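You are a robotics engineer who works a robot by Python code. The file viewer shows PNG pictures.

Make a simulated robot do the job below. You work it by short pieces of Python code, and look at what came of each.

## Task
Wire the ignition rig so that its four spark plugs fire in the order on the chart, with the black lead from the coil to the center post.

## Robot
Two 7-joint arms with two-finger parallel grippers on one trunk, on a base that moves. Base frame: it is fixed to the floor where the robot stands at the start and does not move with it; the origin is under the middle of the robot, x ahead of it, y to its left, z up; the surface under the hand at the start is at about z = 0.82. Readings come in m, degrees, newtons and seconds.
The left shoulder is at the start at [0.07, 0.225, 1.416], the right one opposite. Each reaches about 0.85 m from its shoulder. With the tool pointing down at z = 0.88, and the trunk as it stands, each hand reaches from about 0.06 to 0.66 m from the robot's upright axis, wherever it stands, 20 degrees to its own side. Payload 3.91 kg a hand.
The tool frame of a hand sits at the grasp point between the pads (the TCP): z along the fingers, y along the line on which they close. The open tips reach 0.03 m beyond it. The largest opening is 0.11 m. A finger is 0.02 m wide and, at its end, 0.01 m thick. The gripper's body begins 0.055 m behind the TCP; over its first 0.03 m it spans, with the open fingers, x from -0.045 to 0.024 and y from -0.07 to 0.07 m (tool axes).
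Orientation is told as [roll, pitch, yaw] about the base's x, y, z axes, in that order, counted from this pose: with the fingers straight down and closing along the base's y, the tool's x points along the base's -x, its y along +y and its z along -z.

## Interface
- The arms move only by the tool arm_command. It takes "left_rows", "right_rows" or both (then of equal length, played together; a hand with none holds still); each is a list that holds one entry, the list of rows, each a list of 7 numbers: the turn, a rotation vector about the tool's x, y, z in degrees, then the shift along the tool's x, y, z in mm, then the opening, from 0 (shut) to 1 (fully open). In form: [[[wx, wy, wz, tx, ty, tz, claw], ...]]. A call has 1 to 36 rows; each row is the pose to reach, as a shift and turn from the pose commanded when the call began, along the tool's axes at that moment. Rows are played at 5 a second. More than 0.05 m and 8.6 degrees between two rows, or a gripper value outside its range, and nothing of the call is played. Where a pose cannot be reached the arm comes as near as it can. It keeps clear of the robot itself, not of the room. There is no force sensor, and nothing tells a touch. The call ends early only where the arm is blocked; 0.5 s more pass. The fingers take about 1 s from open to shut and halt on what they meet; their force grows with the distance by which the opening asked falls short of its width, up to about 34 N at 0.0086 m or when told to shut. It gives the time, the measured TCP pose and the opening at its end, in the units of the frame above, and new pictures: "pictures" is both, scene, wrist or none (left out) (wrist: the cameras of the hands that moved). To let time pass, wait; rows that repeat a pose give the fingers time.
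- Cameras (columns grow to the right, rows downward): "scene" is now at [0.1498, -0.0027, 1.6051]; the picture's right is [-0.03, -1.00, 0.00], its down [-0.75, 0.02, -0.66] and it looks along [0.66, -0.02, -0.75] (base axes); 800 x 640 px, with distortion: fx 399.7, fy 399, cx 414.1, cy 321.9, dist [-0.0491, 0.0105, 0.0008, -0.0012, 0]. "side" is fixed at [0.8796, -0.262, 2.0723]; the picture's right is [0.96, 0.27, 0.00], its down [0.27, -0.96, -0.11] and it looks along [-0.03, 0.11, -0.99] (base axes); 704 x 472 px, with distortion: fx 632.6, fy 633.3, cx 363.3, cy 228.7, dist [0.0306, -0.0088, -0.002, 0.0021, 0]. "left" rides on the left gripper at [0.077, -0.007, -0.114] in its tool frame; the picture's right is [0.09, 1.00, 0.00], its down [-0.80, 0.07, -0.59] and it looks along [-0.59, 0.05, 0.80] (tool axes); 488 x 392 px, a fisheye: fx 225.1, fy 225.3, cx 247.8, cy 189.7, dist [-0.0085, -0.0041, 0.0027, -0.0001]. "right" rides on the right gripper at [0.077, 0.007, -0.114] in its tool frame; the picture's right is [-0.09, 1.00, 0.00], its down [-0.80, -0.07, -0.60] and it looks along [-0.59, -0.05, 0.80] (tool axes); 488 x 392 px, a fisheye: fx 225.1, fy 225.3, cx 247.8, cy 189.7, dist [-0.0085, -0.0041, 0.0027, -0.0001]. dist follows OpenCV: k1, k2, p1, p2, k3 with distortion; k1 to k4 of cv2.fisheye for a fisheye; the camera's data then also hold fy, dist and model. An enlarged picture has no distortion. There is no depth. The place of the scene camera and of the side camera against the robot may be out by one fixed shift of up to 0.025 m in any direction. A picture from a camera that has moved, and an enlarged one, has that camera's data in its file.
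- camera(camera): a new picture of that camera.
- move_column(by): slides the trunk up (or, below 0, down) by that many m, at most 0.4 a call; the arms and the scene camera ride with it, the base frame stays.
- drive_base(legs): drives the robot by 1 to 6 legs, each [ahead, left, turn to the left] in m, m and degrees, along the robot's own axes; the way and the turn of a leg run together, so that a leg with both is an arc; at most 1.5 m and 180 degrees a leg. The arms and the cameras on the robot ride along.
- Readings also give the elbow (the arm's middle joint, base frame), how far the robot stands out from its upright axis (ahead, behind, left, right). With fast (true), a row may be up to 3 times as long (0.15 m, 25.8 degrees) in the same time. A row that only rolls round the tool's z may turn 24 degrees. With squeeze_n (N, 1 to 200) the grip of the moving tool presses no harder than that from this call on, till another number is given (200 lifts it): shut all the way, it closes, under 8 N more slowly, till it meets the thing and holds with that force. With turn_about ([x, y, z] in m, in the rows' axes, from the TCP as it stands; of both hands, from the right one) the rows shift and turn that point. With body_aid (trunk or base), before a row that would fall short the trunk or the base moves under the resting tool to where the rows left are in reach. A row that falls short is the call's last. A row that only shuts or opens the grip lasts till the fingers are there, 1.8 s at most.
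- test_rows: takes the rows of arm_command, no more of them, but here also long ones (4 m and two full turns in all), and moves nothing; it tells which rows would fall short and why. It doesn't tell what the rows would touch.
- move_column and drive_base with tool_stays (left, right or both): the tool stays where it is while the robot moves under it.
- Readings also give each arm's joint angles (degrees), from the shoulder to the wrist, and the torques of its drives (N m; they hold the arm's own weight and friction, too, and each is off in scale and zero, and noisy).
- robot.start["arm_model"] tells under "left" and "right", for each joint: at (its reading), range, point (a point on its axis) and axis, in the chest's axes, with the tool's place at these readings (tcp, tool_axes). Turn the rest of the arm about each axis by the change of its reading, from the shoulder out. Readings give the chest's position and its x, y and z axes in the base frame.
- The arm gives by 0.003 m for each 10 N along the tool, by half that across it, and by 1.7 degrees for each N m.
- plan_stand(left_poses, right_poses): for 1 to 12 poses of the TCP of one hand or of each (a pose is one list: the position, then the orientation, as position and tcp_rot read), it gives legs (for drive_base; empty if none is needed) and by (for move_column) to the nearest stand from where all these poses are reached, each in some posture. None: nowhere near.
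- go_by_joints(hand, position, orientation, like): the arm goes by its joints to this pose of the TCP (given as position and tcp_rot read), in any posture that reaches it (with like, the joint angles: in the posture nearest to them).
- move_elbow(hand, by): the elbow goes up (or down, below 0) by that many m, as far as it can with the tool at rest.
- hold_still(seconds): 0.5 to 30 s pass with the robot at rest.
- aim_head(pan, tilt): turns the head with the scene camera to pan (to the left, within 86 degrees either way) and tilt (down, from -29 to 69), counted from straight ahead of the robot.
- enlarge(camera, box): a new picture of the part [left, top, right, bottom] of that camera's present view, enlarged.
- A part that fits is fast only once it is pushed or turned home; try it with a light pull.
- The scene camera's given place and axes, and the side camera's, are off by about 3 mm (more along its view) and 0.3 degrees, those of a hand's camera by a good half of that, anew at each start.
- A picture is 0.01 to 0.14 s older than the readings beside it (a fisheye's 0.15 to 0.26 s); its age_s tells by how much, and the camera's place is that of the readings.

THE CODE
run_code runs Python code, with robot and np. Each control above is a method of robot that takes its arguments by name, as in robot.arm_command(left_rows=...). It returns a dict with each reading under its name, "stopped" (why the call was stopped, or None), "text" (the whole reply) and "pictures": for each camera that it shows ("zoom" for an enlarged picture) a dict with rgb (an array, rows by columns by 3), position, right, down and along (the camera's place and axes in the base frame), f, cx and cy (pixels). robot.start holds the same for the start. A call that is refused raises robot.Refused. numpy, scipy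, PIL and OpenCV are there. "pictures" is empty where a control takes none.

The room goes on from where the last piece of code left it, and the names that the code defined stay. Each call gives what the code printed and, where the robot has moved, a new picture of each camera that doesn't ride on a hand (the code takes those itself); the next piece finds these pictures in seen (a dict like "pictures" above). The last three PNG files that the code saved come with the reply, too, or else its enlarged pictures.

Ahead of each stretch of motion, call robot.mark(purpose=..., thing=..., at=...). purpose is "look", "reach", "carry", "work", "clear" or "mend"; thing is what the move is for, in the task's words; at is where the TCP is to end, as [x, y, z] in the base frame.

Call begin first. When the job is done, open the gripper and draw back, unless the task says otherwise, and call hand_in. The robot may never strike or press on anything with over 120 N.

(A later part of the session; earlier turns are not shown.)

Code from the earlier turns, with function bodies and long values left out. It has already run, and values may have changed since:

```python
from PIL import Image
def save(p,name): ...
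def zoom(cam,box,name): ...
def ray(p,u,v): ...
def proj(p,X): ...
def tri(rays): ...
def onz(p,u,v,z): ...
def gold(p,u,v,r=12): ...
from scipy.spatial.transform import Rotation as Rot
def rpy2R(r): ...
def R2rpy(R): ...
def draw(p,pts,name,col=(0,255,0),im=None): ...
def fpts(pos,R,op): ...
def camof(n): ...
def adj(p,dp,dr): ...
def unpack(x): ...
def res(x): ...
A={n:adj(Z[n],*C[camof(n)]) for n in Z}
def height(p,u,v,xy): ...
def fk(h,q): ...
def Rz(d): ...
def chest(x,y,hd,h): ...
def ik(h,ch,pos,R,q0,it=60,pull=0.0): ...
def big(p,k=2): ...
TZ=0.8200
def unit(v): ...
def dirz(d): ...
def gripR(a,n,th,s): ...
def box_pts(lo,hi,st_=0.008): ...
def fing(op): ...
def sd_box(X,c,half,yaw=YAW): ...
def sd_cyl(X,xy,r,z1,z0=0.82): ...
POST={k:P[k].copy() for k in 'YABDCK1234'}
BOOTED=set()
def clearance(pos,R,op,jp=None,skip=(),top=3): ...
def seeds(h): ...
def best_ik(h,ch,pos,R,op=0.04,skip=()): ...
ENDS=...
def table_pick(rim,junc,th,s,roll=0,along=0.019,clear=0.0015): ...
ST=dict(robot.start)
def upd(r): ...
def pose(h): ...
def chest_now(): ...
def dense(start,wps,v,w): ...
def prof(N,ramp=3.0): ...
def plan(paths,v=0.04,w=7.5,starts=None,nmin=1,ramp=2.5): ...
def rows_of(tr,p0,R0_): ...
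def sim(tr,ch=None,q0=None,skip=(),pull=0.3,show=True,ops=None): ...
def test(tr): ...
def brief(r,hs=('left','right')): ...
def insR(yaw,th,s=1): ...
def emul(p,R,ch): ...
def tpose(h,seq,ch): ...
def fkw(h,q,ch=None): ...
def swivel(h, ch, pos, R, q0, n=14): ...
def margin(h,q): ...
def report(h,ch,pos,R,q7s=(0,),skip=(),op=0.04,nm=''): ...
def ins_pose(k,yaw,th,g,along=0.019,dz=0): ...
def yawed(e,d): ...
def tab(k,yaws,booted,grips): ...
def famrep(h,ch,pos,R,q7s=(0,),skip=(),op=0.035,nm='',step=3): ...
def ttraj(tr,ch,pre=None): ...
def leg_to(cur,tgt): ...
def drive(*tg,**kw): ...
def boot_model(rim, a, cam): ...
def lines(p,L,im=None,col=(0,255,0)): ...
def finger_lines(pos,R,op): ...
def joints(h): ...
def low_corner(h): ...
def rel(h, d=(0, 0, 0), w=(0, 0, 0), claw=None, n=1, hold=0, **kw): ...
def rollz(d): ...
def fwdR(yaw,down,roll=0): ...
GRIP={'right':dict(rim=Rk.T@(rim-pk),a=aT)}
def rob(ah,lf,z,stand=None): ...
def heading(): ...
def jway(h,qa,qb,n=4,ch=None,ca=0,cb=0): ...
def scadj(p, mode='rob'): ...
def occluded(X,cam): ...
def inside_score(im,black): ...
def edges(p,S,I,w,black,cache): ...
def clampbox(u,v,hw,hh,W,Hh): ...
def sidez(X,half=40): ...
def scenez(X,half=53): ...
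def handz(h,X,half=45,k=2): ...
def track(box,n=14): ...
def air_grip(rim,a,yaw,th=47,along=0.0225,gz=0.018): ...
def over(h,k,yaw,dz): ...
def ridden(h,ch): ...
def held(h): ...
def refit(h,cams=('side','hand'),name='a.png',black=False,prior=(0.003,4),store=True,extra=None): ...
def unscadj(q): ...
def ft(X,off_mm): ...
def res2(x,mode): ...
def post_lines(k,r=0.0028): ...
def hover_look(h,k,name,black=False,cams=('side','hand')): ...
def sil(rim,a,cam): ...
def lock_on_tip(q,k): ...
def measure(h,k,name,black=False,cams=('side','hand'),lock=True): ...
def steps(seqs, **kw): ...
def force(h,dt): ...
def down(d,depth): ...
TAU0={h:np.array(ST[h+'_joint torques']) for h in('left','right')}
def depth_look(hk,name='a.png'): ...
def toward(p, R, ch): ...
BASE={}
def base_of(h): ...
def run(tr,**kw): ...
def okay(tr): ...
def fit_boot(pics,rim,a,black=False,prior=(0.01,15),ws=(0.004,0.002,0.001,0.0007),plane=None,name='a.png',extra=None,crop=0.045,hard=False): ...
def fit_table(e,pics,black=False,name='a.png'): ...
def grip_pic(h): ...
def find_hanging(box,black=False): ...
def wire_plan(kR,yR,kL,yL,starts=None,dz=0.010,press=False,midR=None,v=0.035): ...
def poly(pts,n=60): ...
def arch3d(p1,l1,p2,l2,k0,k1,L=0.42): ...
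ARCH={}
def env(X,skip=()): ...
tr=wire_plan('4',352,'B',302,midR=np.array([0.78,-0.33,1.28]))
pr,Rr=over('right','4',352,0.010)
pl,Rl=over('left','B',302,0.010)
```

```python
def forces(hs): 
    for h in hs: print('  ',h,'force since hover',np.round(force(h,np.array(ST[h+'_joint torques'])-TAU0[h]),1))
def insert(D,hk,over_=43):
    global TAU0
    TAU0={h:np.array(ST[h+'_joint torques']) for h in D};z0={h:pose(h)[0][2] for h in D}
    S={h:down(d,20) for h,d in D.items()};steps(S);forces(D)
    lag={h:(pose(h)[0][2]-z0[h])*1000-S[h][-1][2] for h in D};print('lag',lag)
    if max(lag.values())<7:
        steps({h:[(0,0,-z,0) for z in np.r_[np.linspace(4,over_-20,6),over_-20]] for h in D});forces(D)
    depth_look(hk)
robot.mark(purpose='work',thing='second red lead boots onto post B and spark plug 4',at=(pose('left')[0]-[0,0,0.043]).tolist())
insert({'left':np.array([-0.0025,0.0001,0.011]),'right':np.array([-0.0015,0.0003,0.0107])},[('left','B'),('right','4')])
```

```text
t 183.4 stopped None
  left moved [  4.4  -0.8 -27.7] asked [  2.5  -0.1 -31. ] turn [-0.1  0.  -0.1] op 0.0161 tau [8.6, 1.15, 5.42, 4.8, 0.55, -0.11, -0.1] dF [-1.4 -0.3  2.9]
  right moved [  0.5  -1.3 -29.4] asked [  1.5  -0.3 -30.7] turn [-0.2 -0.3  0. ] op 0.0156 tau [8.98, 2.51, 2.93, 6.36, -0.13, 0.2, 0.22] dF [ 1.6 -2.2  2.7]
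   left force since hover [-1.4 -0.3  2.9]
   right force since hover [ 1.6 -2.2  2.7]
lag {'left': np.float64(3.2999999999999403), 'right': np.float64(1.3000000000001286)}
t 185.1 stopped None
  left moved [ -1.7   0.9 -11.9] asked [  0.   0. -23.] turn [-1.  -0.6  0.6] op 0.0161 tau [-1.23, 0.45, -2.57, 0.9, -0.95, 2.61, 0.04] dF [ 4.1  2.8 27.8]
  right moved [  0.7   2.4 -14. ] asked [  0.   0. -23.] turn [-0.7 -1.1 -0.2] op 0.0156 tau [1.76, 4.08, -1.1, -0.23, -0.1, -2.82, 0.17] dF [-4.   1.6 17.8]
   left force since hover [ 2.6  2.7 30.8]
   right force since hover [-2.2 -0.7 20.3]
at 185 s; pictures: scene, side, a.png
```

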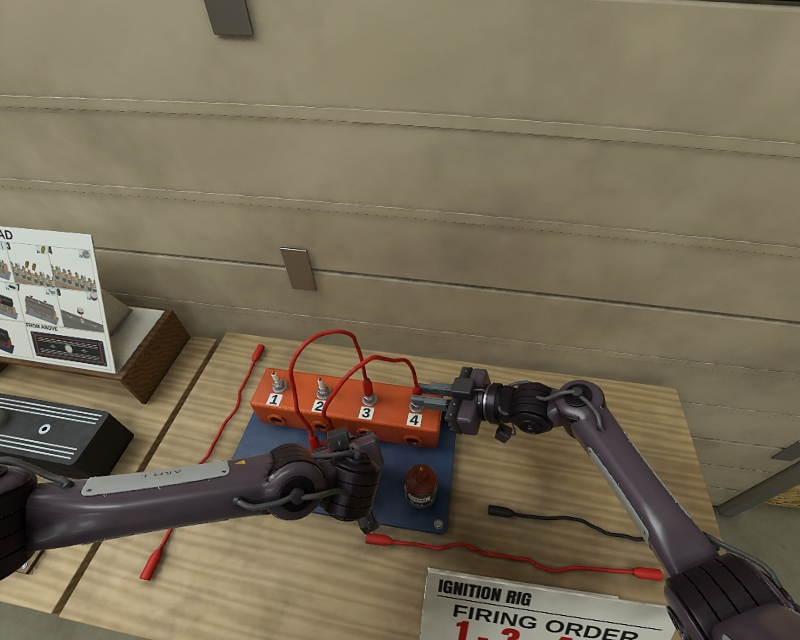

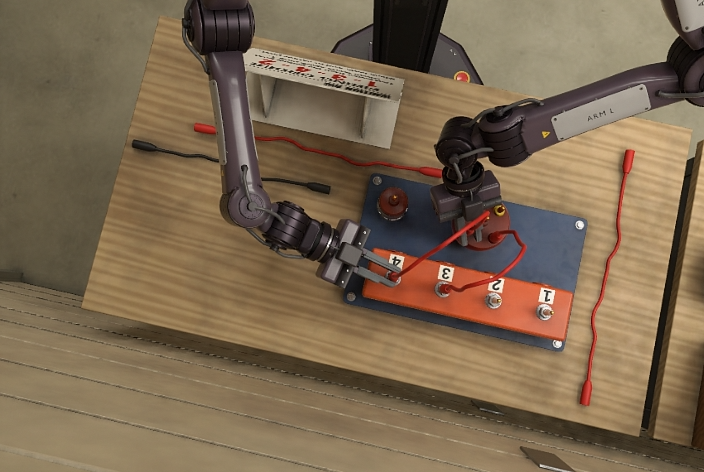

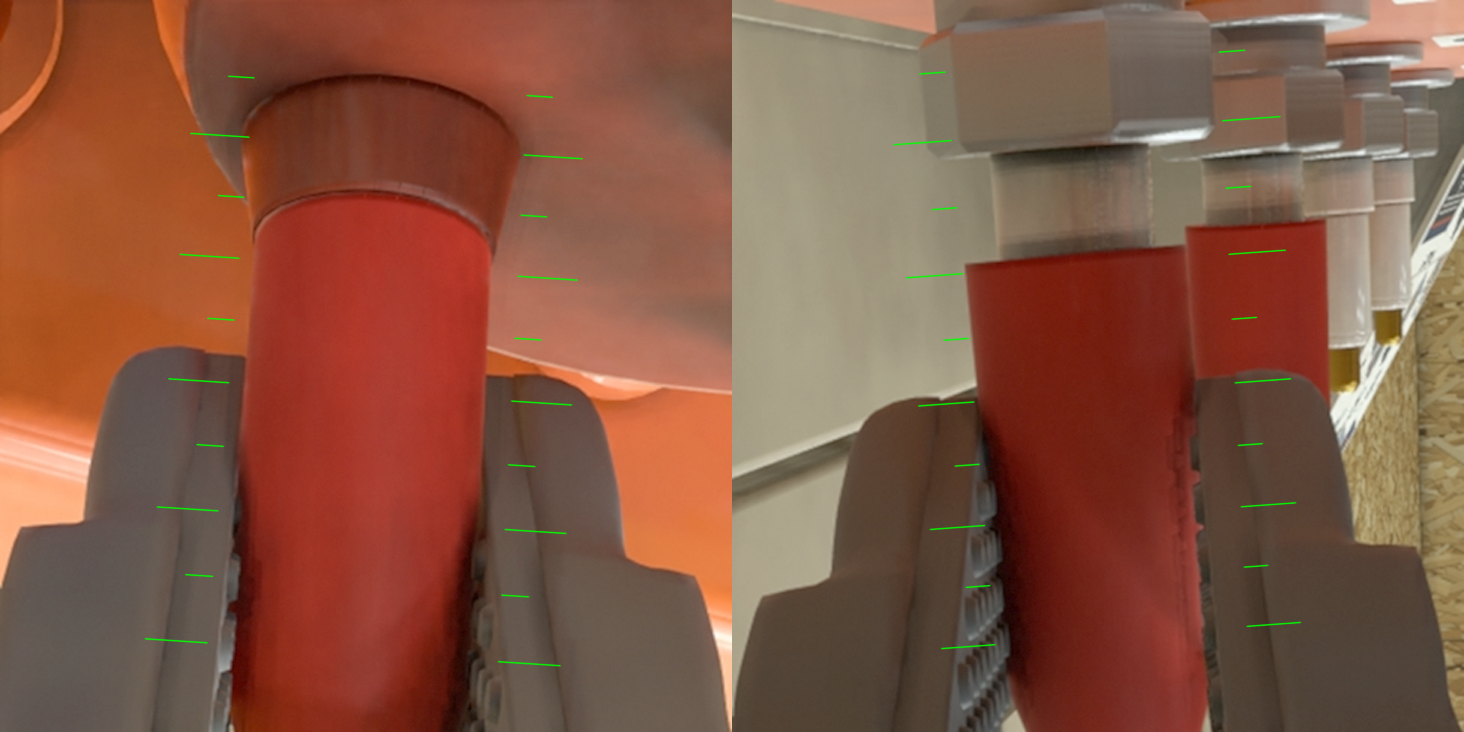

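```python
def pull_release(hk,op,up=15.5):
    hs=[h for h,k in hk];z0={h:pose(h)[0][2] for h in hs}
    steps({h:[(0,0,z,0) for z in(5,10,13.5,up)] for h in hs});forces(hs);depth_look(hk,'b.png')
    rise={h:(pose(h)[0][2]-z0[h])*1000 for h in hs};print('rise',rise)
    if max(rise.values())<2.0:
        robot.mark(purpose='clear',thing='seated boots',at=pose(hs[0])[0].tolist())
        steps({h:[(0,0,-(up-11),0),(0,0,-(up-11),op[h])] for h in hs})
        for h,k in hk: BOOTED.add(k)
pull_release([('left','B'),('right','4')],{'left':0.225,'right':0.3})
rim,a=fit_table('BKn',[sidez([0.36,-0.087,0.829])],black=True)
```

```text
t 186.1 stopped None
  left moved [ 0.3 -0.5  0.3] asked [ 0.   0.  15.5] turn [ 1.2  0.5 -0.6] op 0.0161 tau [14.64, 0.58, 9.28, 7.0, 1.43, -1.11, -0.14] dF [ -5.2  -1.  -40.4]
  right moved [-0.1 -0.4  1.4] asked [ 0.   0.  15.5] turn [1.  1.5 0.2] op 0.0156 tau [11.67, 1.42, 4.35, 9.4, -0.07, 1.6, 0.23] dF [  5.4  -2.9 -25.7]
   left force since hover [ -2.3   0.7 -10.3]
   right force since hover [ 2.8 -3.4 -5. ]
rise {'left': np.float64(0.300000000000078), 'right': np.float64(1.3999999999999568)}
t 187.6 stopped None
  left moved [ 1.1  1.1 -1.9] asked [ 0.   0.  -4.5] turn [-0.5 -0.1 -0. ] op 0.0253 tau [10.4, 0.26, 5.85, 5.15, 0.78, -0.28, -0.03] dF [ 1.6  0.9 11.8]
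  right moved [ 1.6  0.2 -1. ] asked [ 0.   0.  -4.5] turn [-0.1 -0.2  0.4] op 0.0326 tau [11.57, 1.93, 3.79, 7.28, 0.28, 0.94, 0.14] dF [-2.4  3.4  5.2]
boot rim [ 0.3376 -0.0877  0.8287] axis [-0.9994 -0.0338  0.    ] tilt 90.0 moved [ 0.7  0.2  0.   0.1 -0.7] sd [0.11 0.13 5.   7.95 0.94] n [30]
at 188 s; pictures: scene, side, b.png, a.png
```

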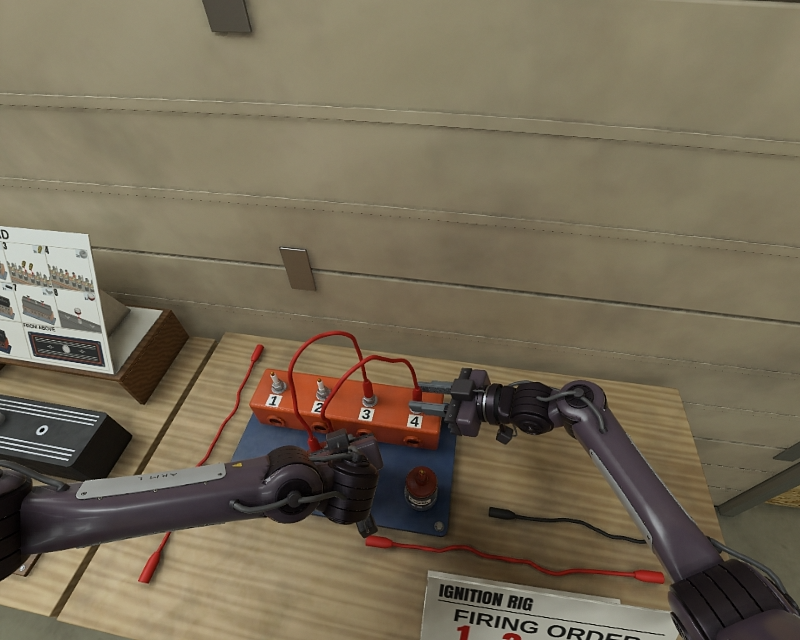

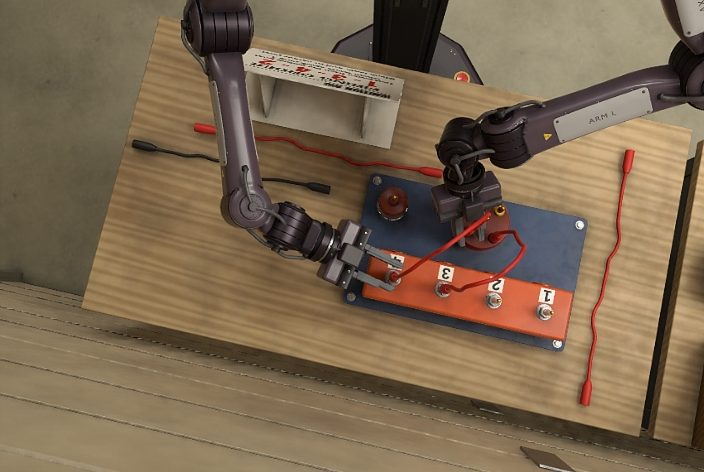

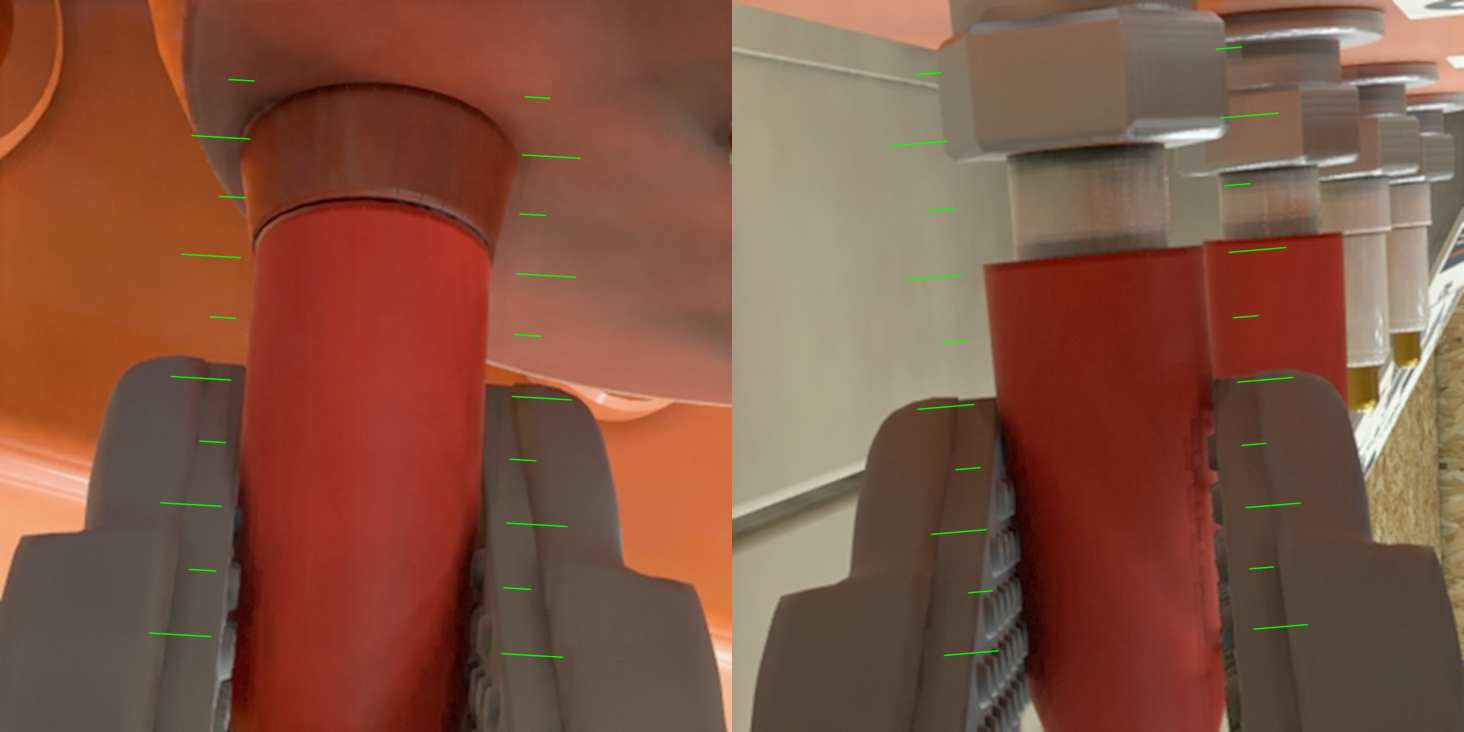

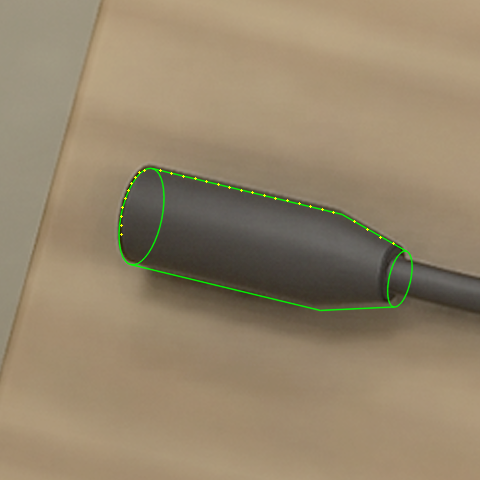

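```python
sc=scadj(robot.camera(camera='scene')['pictures']['scene'])
ARCH['B4']=arch3d(sc,[(343,449),(330,432),(325,415),(332,393),(350,372),(372,356),(392,357),(409,359),(414,372),(416,392)],A['side'],[(468,231),(480,221),(490,213),(470,227),(450,241),(425,256),(408,270),(396,277)],'B','4')
pk,Rk,gk=table_pick(*ENDS['BKn'],22,1,along=0.020,clear=0.0);hov=pk+[0.004,0,0.032]
pl,Rl=pose('left');pr,Rr=pose('right');hd=heading()
Rm=(Rot.from_matrix(Rr)*Rot.from_rotvec(0.5*Rot.from_matrix(Rr.T@Rk).as_rotvec())).as_matrix()
RL=insR(hd-28,44);pL=np.array([0.87,-0.13,1.26])
tr=plan({'right':[(pr-Rr[:,2]*0.035,Rr,0.3),(np.array([0.62,-0.19,0.99]),Rm,0.34),(hov+[0.035,-0.02,0.04],Rk,0.36),(hov,Rk,0.36)],
         'left':[(pl-Rl[:,2]*0.045,Rl,0.225),(np.array([0.94,-0.03,1.11]),insR(290,46),0.35),(pL,RL,0.45)]})
q=sim(tr,skip=('B','4','B4'),pull=0.05);okay({'right':tr['right']+[(pk,Rk,0.33)],'left':tr['left']+[tr['left'][-1]]})
sim({'right':[(pk,Rk,0.33)]},q0=q,pull=0.05);
```

```text
arch B 4 cost 8.8
[[ 1.018 -0.091  0.96 ]
 [ 1.022 -0.08   1.021]
 [ 1.021 -0.084  1.083]
 [ 0.998 -0.115  1.131]
 [ 0.958 -0.158  1.14 ]
 [ 0.929 -0.192  1.099]
 [ 0.916 -0.209  1.043]
 [ 0.909 -0.21   0.983]]
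right 19 rows err 0.0 limit margin 5 q [ 15.  74. -57.  88. -55. -36.  18.] elbow [0.34 0.1  1.32] [(('fing', 'block'), (0.036, 0)), (('fore', 'chart'), (0.048, 0)), (('body', 'block'), (0.062, 0)), (('upper', 'chart'), (0.069, 1))]
left 19 rows err 0.0 limit margin 8 q [ 16.  -3. -37. 127.  -9. -96.  20.] elbow [1.04 0.21 1.13] [(('fing', 'pC'), (-0.0, 1)), (('fing', 'pA'), (0.011, 0)), (('fing', 'cap'), (0.012, 0)), (('fing', 'pD'), (0.02, 1))]
between arms 0.119 0
every row is in reach
right 1 rows err 0.0 limit margin 34 q [ 15.  70. -59.  82. -50. -36.  13.] elbow [0.35 0.1  1.3 ] [(('fing', 'table'), (-0.0, 0)), (('body', 'table'), (0.07, 0)), (('wrist', 'chart'), (0.073, 0))]
at 188 s; pictures: scene, side
```

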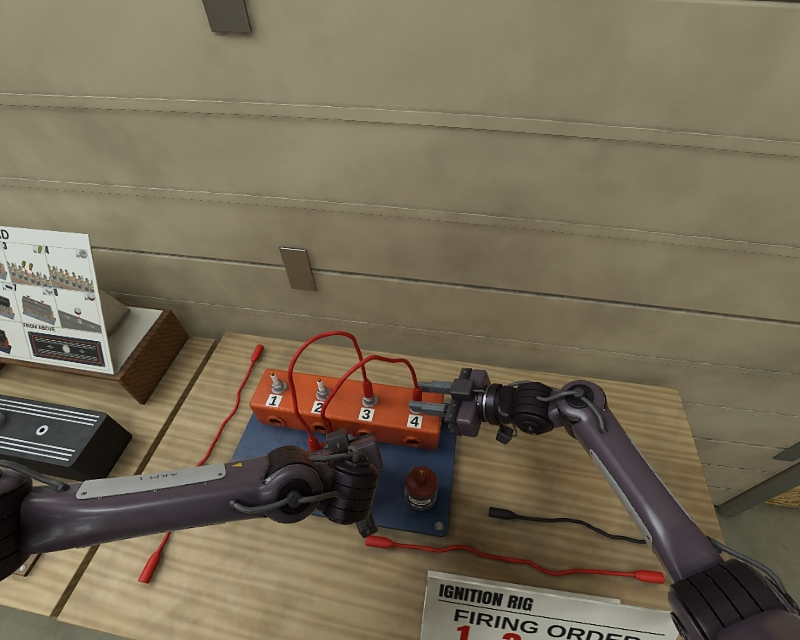

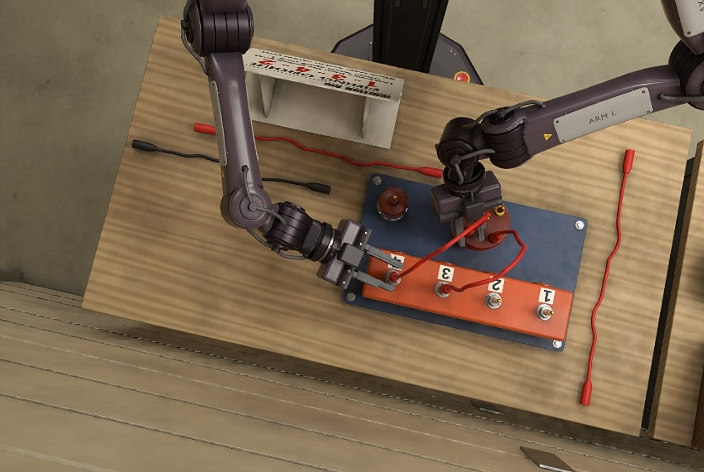

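```python
away=-Rl[:,1]*np.sign(Rl[:,1]@(POST['C']-POST['B']))
tr=plan({'right':[(pr-Rr[:,2]*0.035,Rr,0.3),(np.array([0.62,-0.19,0.99]),Rm,0.34),(hov+[0.035,-0.02,0.04],Rk,0.36),(hov,Rk,0.36)],
         'left':[(pl-dirz(302)*0.004+away*0.0012+[0,0,0.012],Rl,0.225),(pl-dirz(302)*0.022+away*0.002+[0,0,0.042],Rl,0.225),(np.array([0.95,-0.025,1.11]),insR(292,46),0.35),(pL,RL,0.45)]})
q=sim(tr,skip=('B','4','B4'),pull=0.05)
print([clearance(p_,R_,c*.11,None,('B',),1) for p_,R_,c in tr['left'][:12]])
if okay(tr):
    robot.mark(purpose='reach',thing='black lead, near boot',at=pk.tolist());run(tr)
    print(clearance(*pose('right'),0.04,joints('right')))
    rim,a=fit_table('BKn',[handz('right',rim-a*0.02,50,1)],black=True)
```

```text
right 19 rows err 0.0 limit margin 5 q [ 15.  74. -57.  88. -55. -36.  18.] elbow [0.34 0.1  1.32] [(('fing', 'block'), (0.036, 0)), (('fore', 'chart'), (0.048, 0)), (('body', 'block'), (0.062, 0)), (('upper', 'chart'), (0.069, 1))]
left 19 rows err 0.0 limit margin 6 q [ 16.  -3. -37. 127. -10. -96.  21.] elbow [1.04 0.21 1.13] [(('fing', 'pC'), (0.001, 0)), (('fing', 'pA'), (0.012, 0)), (('fing', 'cap'), (0.013, 0)), (('fing', 'archA3'), (0.021, 1))]
between arms 0.118 0
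[[(0.001, 'fing', 'pC')], [(0.003, 'fing', 'pC')], [(0.004, 'fing', 'archB4')], [(0.002, 'fing', 'archB4')], [(0.01, 'fing', 'archB4')], [(0.02, 'fing', 'archB4')], [(0.032, 'fing', 'archB4')], [(0.043, 'fing', 'archB4')], [(0.051, 'fing', 'archB4')], [(0.058, 'fing', 'archB4')], [(0.063, 'fing', 'archB4')], [(0.067, 'fing', 'archB4')]]
every row is in reach
t 193.0 stopped: None
  right [0.3676, -0.0832, 0.8805] [0.2, 22.3, 1.7] op 0.0396 q [12.3, 73.9, -54.6, 88.8, -54.7, -36.5, 17.6] elb [0.3396, 0.1046, 1.3193]
  left [0.8706, -0.1308, 1.2585] [-0.6, -45.8, -103.9] op 0.0496 q [13.8, -4.1, -34.7, 127.4, -15.5, -95.7, 23.7] elb [1.034, 0.2123, 1.1273]
  err right [-3.1  3.6 -3.1] mm [ 0.18  0.31 -0.31]
  err left [ 0.6 -0.8 -1.5] mm [0.3  0.36 0.11]
[(0.076, 'wrist', 'chart'), (0.086, 'fore', 'chart'), (0.091, 'body', 'chart')]
boot rim [ 0.3374 -0.0888  0.8287] axis [-0.9995 -0.033   0.    ] tilt 90.0 moved [-0.3 -1.1 -0.   0.  -0. ] sd [0.09 0.13 5.   7.95 0.94] n [31]
at 193 s; pictures: scene, side, a.png
```

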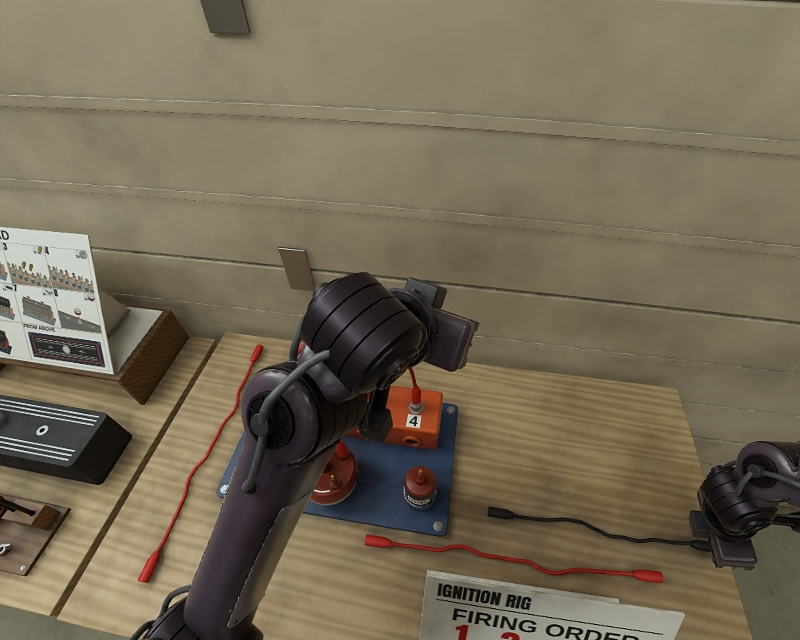

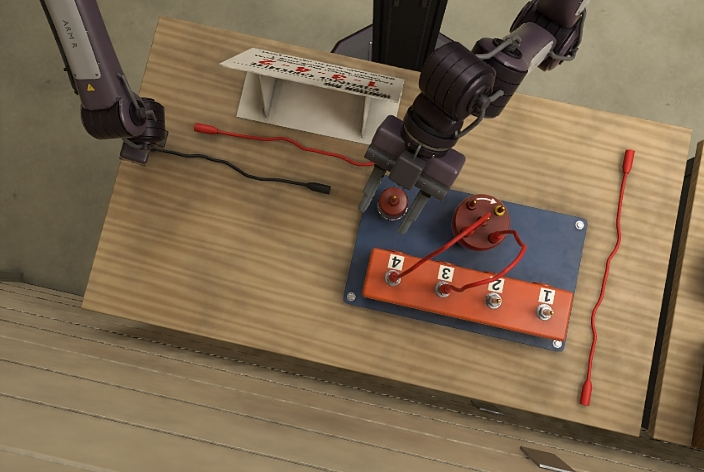

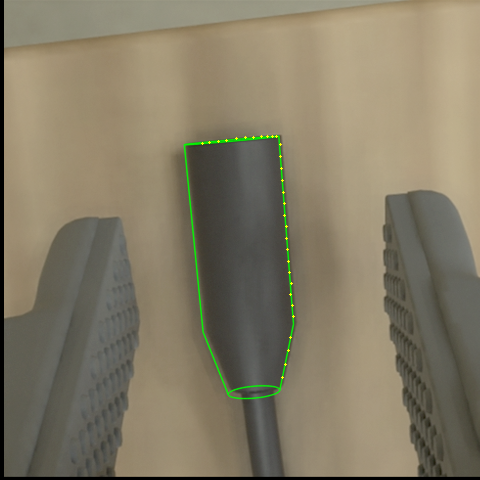

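```python
BASE.pop('right',None)
_run0=run
def run(tr,**kw):
    s={h:pose(h)[0] for h in tr};r=_run0(tr,**kw)
    for h,t in tr.items():
        if h in BASE and np.linalg.norm(t[-1][0]-s[h])>0.15 and BASE[h][2]==ST['time']: BASE[h]=(t[-1][0]+0.85*(pose(h)[0]-t[-1][0]),BASE[h][1],ST['time'])
    return r
def grab(h,e,th,along=0.020,op=0.32,shift=(0,0,0)):
    pk,Rk,gk=table_pick(*ENDS[e],th,1,along=along,clear=0.0);pk=pk+shift
    rim=np.r_[ENDS[e][0],TZ+0.0087];a=unit(np.r_[np.array(ENDS[e][0])-ENDS[e][1],0])
    run(plan({h:[(pk+[0,0,0.012],Rk,op+0.02),(pk,Rk,op)]},v=0.02,w=4))
    lc=low_corner(h);print('lowest fingertip',lc);dz=float(np.clip((TZ+0.0002-lc)*1000,-2.5,0))
    steps({h:([(0,0,dz,op)] if dz<-0.5 else [])+[(0,0,dz,0.0)]*2});print('lowest fingertip',low_corner(h))
    p,R=pose(h);GRIP[h]=dict(rim=R.T@(rim-p)*[1,0,1],a=unit(R.T@a*[1,0,1]));print(GRIP[h])
grab('right','BKn',22);g0=grip_pic('right')
p,R=pose('right');aT=GRIP['right']['a']
Rup=fwdR(hd-6,12,-58);pup=rob(0.61,-0.27,1.47);print(pup,-Rup@aT)
wR=[(p+[0.005,-0.003,0.045],R,0),(np.array([0.46,-0.19,1.04]),table_pick(*ENDS['BKn'],15,1,roll=22)[1],0),(np.array([0.59,-0.29,1.26]),fwdR(hd-8,40,-68),0),(pup,Rup,0)]
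tr=plan({'right':wR},v=0.03);sim(tr,pull=0.05);okay(tr);print([round(float(a_[0][2]),2) for a_ in tr['right']])
```

```text
t 194.2 stopped: None
  right [0.3674, -0.0887, 0.8555] [-0.1, 21.5, 1.7] op 0.0355 q [12.5, 70.0, -55.6, 83.1, -50.7, -36.2, 13.0] elb [0.347, 0.0961, 1.3006]
  err right [ 0.9 -0.8  3.9] mm [-0.08 -0.5  -0.15]
lowest fingertip 0.8238774404206799
t 195.3 stopped None
  right moved [ 0.6  0.1 -2.4] asked [ 0.   0.  -2.5] turn [-0.   0.   0.2] op 0.0155 tau [6.09, 13.28, 5.84, 1.45, 0.07, -0.29, 0.17] dF [ 0.6  0.3 -1.3]
lowest fingertip 0.8214936792624151
{'rim': array([0.0196, 0.    , 0.0339]), 'a': array([0.9304, 0.    , 0.3665])}
[ 0.6844 -0.3353  1.47  ] [0.7485 0.3575 0.5585]
right 28 rows err 0.0 limit margin 16 q [ 68.  57. -34. 116. -65. -54.  56.] elbow [ 0.4  -0.02  1.36] [(('wrist', 'chart'), (0.077, 0)), (('body', 'table'), (0.078, 0)), (('body', 'chart'), (0.086, 3)), (('fore', 'chart'), (0.089, 0))]
every row is in reach
[0.86, 0.88, 0.9, 0.93, 0.95, 0.97, 0.99, 1.01, 1.03, 1.05, 1.08, 1.1, 1.12, 1.14, 1.17, 1.19, 1.22, 1.24, 1.27, 1.29, 1.32, 1.34, 1.37, 1.4, 1.42, 1.45, 1.46, 1.47]
at 195 s; pictures: scene, side, 311_zoom.png
```

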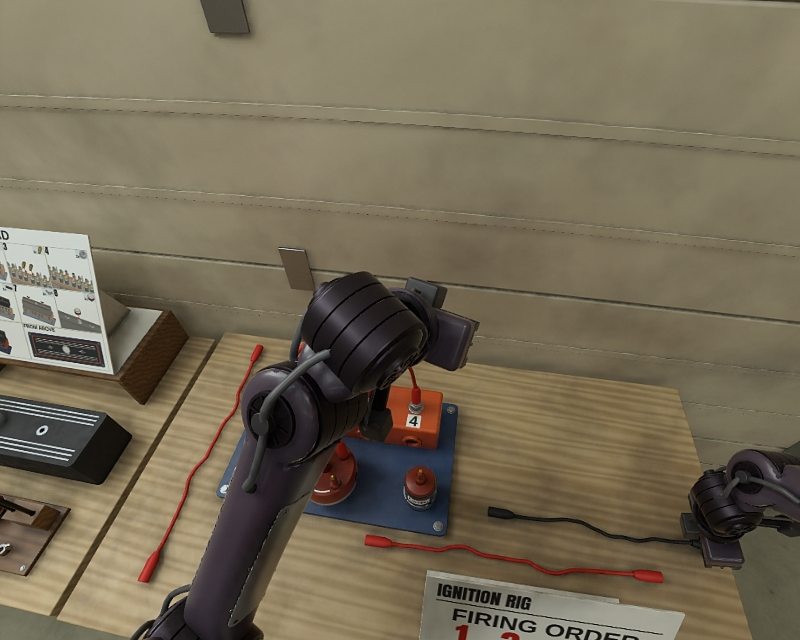

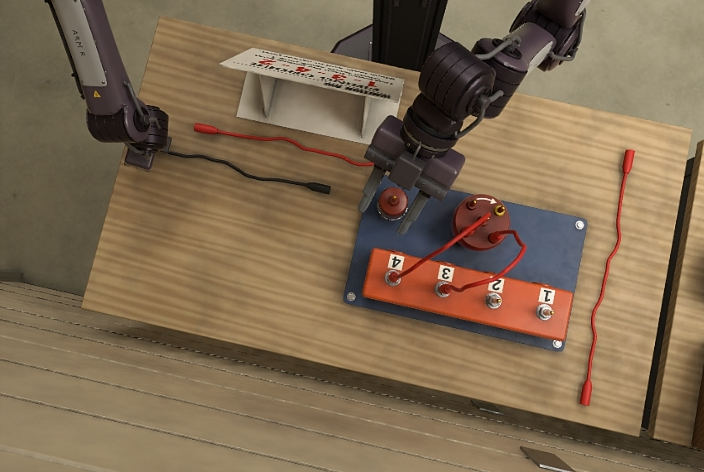

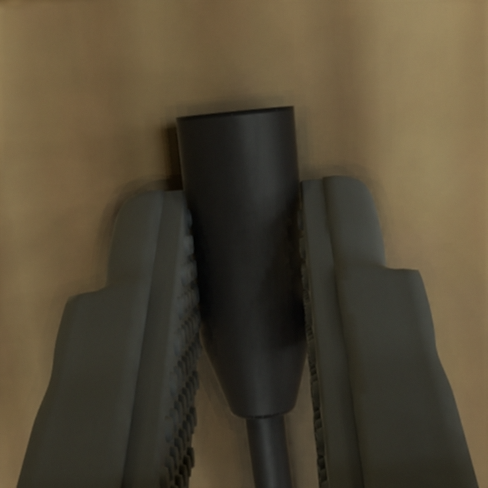

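```python
robot.mark(purpose='carry',thing='black lead, lifted clear by one boot',at=pup.tolist())
run({'right':tr['right'][:9]});g1=grip_pic('right')
def settle(s=6):
    b={h:base_of(h) for h in('left','right')};upd(robot.hold_still(seconds=s))
    for h in b: BASE[h]=(*b[h],ST['time'])
if ST['right_opening']>0.012:
    run({'right':tr['right'][9:]});settle(6)
Image.fromarray(np.hstack([g0,g1,grip_pic('right')])).save('a.png')
Image.fromarray(big(robot.camera(camera='left')['pictures']['left'])['rgb']).save('b.png')
```

```text
t 197.6 stopped: None
  right [0.4541, -0.1854, 1.0291] [-21.0, 15.3, -3.5] op 0.0155 q [20.4, 82.6, -43.6, 110.3, -61.2, -39.0, 31.7] elb [0.3263, 0.0993, 1.3721]
  err right [ 0.4 -1.5 -1. ] mm [-0.11  0.34 -0.13]
t 202.3 stopped: None
  right [0.6877, -0.3334, 1.4702] [-75.9, -31.1, 0.3] op 0.0155 q [65.2, 54.3, -28.6, 116.5, -69.6, -55.4, 56.4] elb [0.4132, -0.0249, 1.3539]
  err right [3.3 1.9 0.2] mm [0.02 0.12 0.16]
at 209 s; pictures: scene, side, a.png, b.png
```

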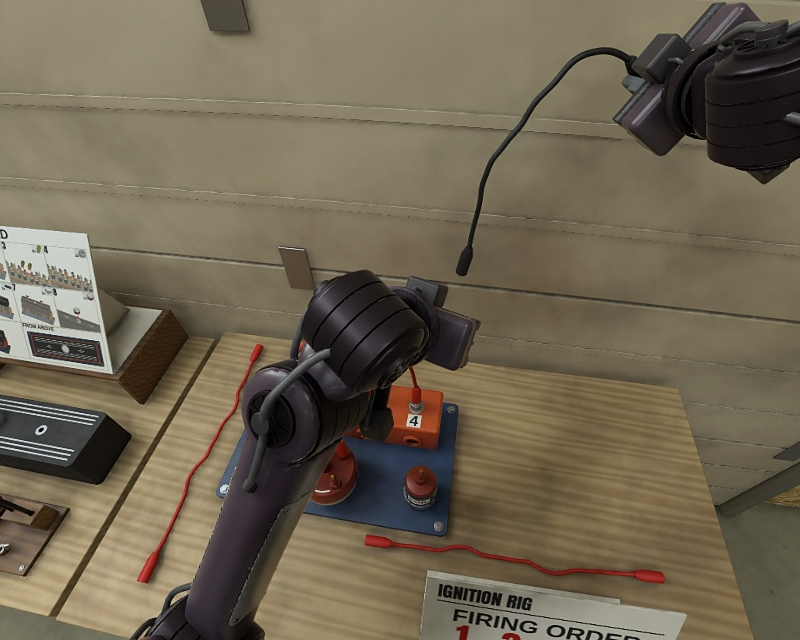

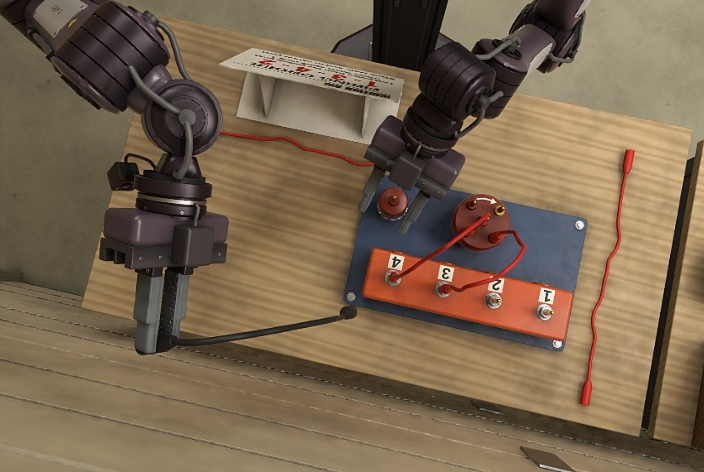

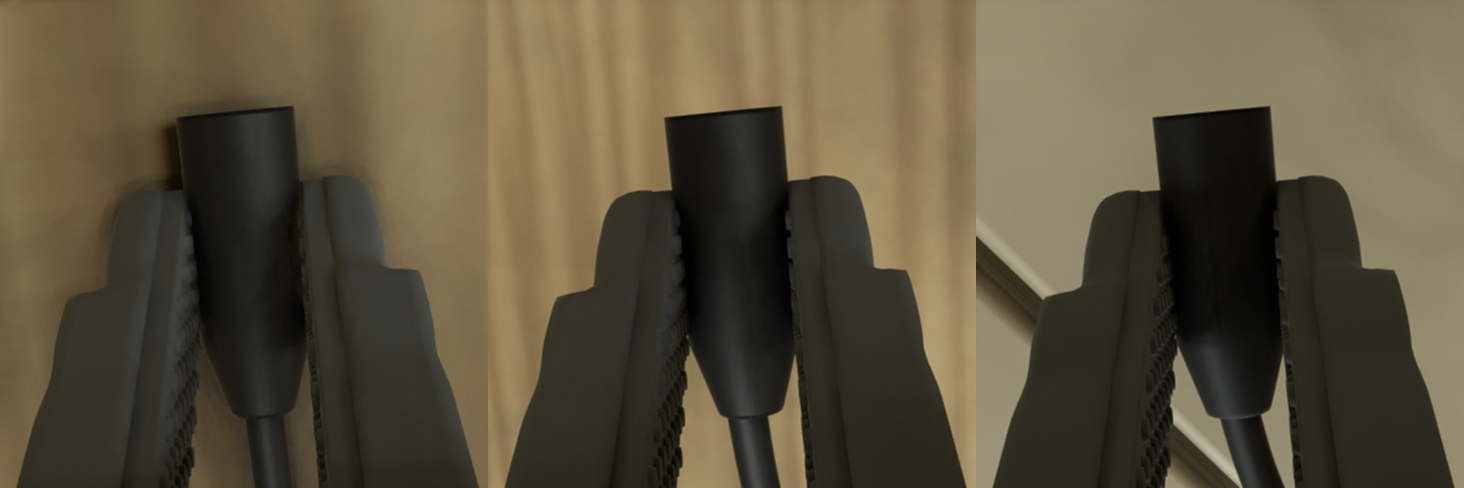

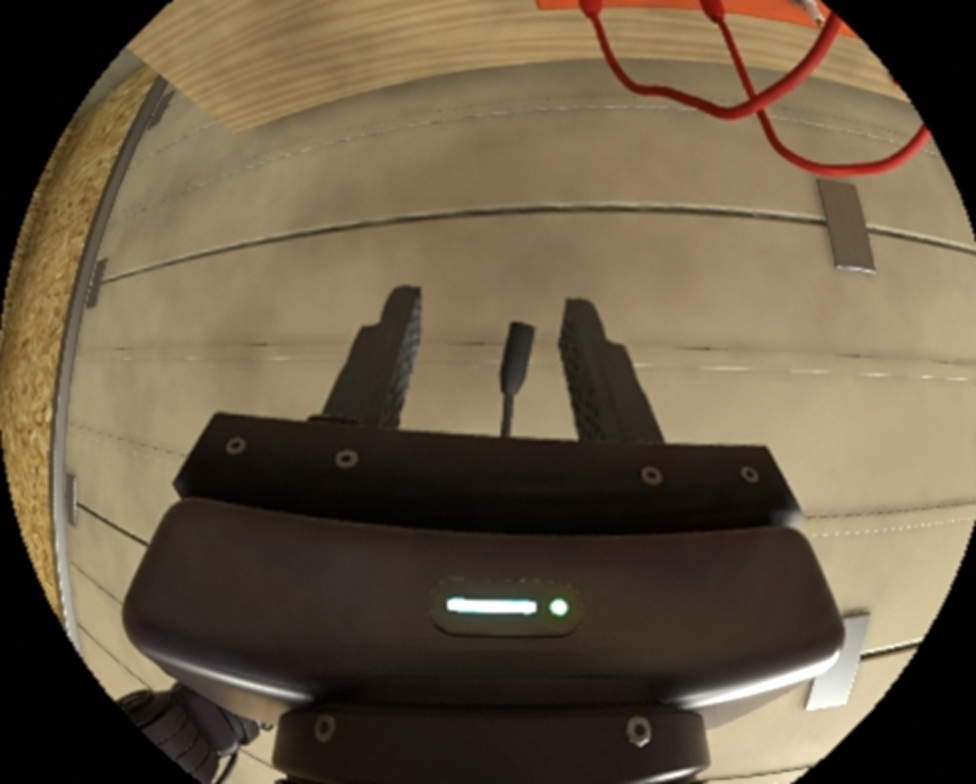

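```python
sc=scadj(robot.camera(camera='scene')['pictures']['scene']);pl_=robot.camera(camera='left')['pictures']['left']
J,e=tri([ray(sc,469,247),ray(pl_,255.5,196.5),ray(A['side'],346,313)]);Rm,e2=tri([ray(sc,461,272),ray(pl_,261,162),ray(A['side'],350,312)]);print(J,Rm,e,e2)
def approach_air(h,rim_h,a_h,yaw,black,thing,th=48,gz=0.019):
    c=rim_h-a_h*0.02;rim_h,a_h=fit_boot([scenez(c),sidez(c),handz(h,c,36,1)],rim_h,a_h,prior=(0.004,6),name='b.png',black=black)
    pg,Rg,n=air_grip(rim_h,a_h,yaw,th=th,along=0.0225,gz=gz)
    tr=plan({h:[(pg-n*0.05,Rg,0.42)]});sim(tr,pull=0.05)
    if okay({h:tr[h]+[(pg,Rg,0.4)]}):
        robot.mark(purpose='reach',thing=thing,at=pg.tolist());run(tr)
        for i in range(2):
            c=rim_h-a_h*0.02;rim_h,a_h=fit_boot([sidez(c),handz(h,c,42,1)],rim_h,a_h,prior=(0.004,4),black=black)
    return rim_h,a_h
rim_h,a_h=approach_air('left',Rm,unit(Rm-J),hd-26,True,'free boot of the black lead')
```

```text
[ 0.8516 -0.2867  1.2519] [ 0.8568 -0.2848  1.2057] [0.0016559823536143215, 0.001273184889169493, 0.001392448105671987] [0.0017618793085296004, 0.001438049013757947, 0.00046647365162723147]
boot rim [ 0.8572 -0.2822  1.2038] axis [ 0.2058  0.1056 -0.9729] tilt 13.4 moved [ 0.3  2.6 -1.9  4.  -5.3] sd [0.42 0.3  0.21 1.08 0.96] n [9, 8, 16]
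left 5 rows err 0.0 limit margin 13 q [  35.  -10.  -37.   99.  -12. -102.   21.] elbow [1.02 0.11 1.18] [(('fing', 'archB4'), (0.103, 0)), (('body', 'archB4'), (0.14, 1)), (('fore', 'archB4'), (0.14, 4)), (('cam', 'archB4'), (0.153, 4))]
left hand would fall short: row 3, 4, 5 (row 3: the arm would meet the robot's body; short by 0.02 m and 3.0 degrees; another posture of the arm reaches the last pose; with body_aid the robot looks for a place from which the rows are in reach)
at 216 s; pictures: scene, side, b.png
```

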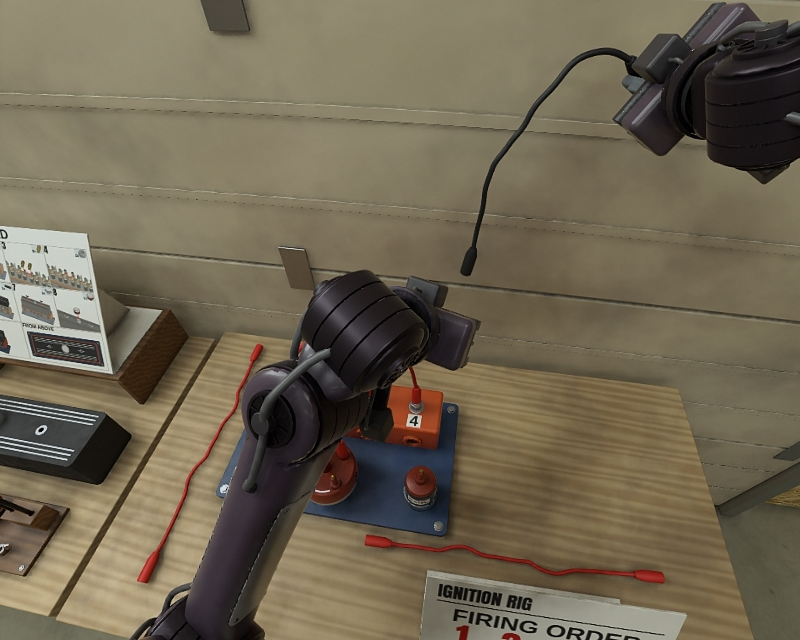

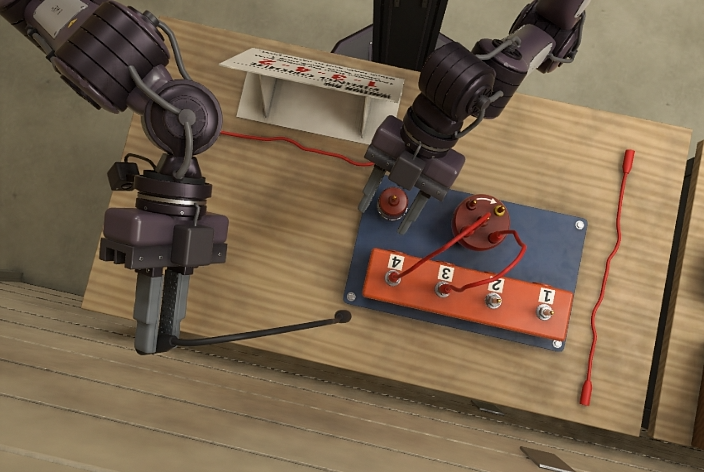

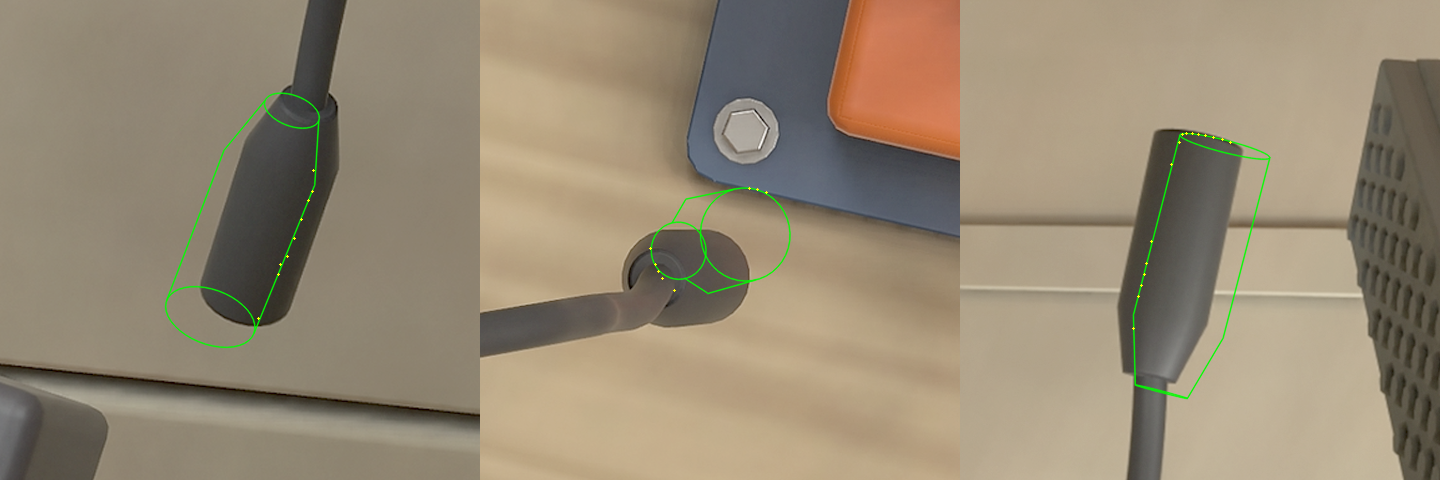

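```python
settle(4)
def approach_air(h,rim_h,a_h,yaw,black,thing,th=48,gz=0.019,cams=('scene','side')):
    c=rim_h-a_h*0.02;pics=[scenez(c) if cm=='scene' else sidez(c) for cm in cams]+[handz(h,c,36,1)]
    rim_h,a_h=fit_boot(pics,rim_h,a_h,prior=(0.008,6),name='b.png',black=black,ws=(0.008,0.006,0.004,0.002,0.001,0.0007))
    pg,Rg,n=air_grip(rim_h,a_h,yaw,th=th,along=0.0225,gz=gz)
    tr=plan({h:[(pg-n*0.05,Rg,0.42)]});sim(tr,pull=0.05)
    if okay({h:tr[h]+[(pg,Rg,0.4)]}):
        robot.mark(purpose='reach',thing=thing,at=pg.tolist());run(tr)
        for i in range(2):
            c=rim_h-a_h*0.02;rim_h,a_h=fit_boot([sidez(c),handz(h,c,42,1)],rim_h,a_h,prior=(0.004,4),black=black,ws=(0.006,0.004,0.002,0.001,0.0007))
    return rim_h,a_h
rim_h,a_h=approach_air('left',np.array([0.852,-0.290,1.206]),unit([0.12,0.03,-1]),hd-42,True,'free boot of the black lead',th=46)
```

```text
boot rim [ 0.8516 -0.2937  1.2016] axis [ 0.1355 -0.1013 -0.9856] tilt 9.7 moved [-0.4 -3.7 -4.4  3.4  6.8] sd [0.13 0.28 0.15 0.33 0.71] n [31, 2, 20]
left 6 rows err 0.0 limit margin 9 q [ 21. -14. -22. 106. -21. -84.  -0.] elbow [0.99 0.17 1.15] [(('cam', 'archB4'), (0.093, 5)), (('fing', 'archB4'), (0.102, 0)), (('body', 'archB4'), (0.126, 2)), (('fing', 'archA3'), (0.161, 0))]
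left hand would fall short: row 4, 5, 6, 7 (row 4: the arm would meet the robot's body; short by 0.01 m and 2.0 degrees; another posture of the arm reaches the last pose; with body_aid the robot looks for a place from which the rows are in reach)
at 226 s; pictures: scene, side, b.png
```

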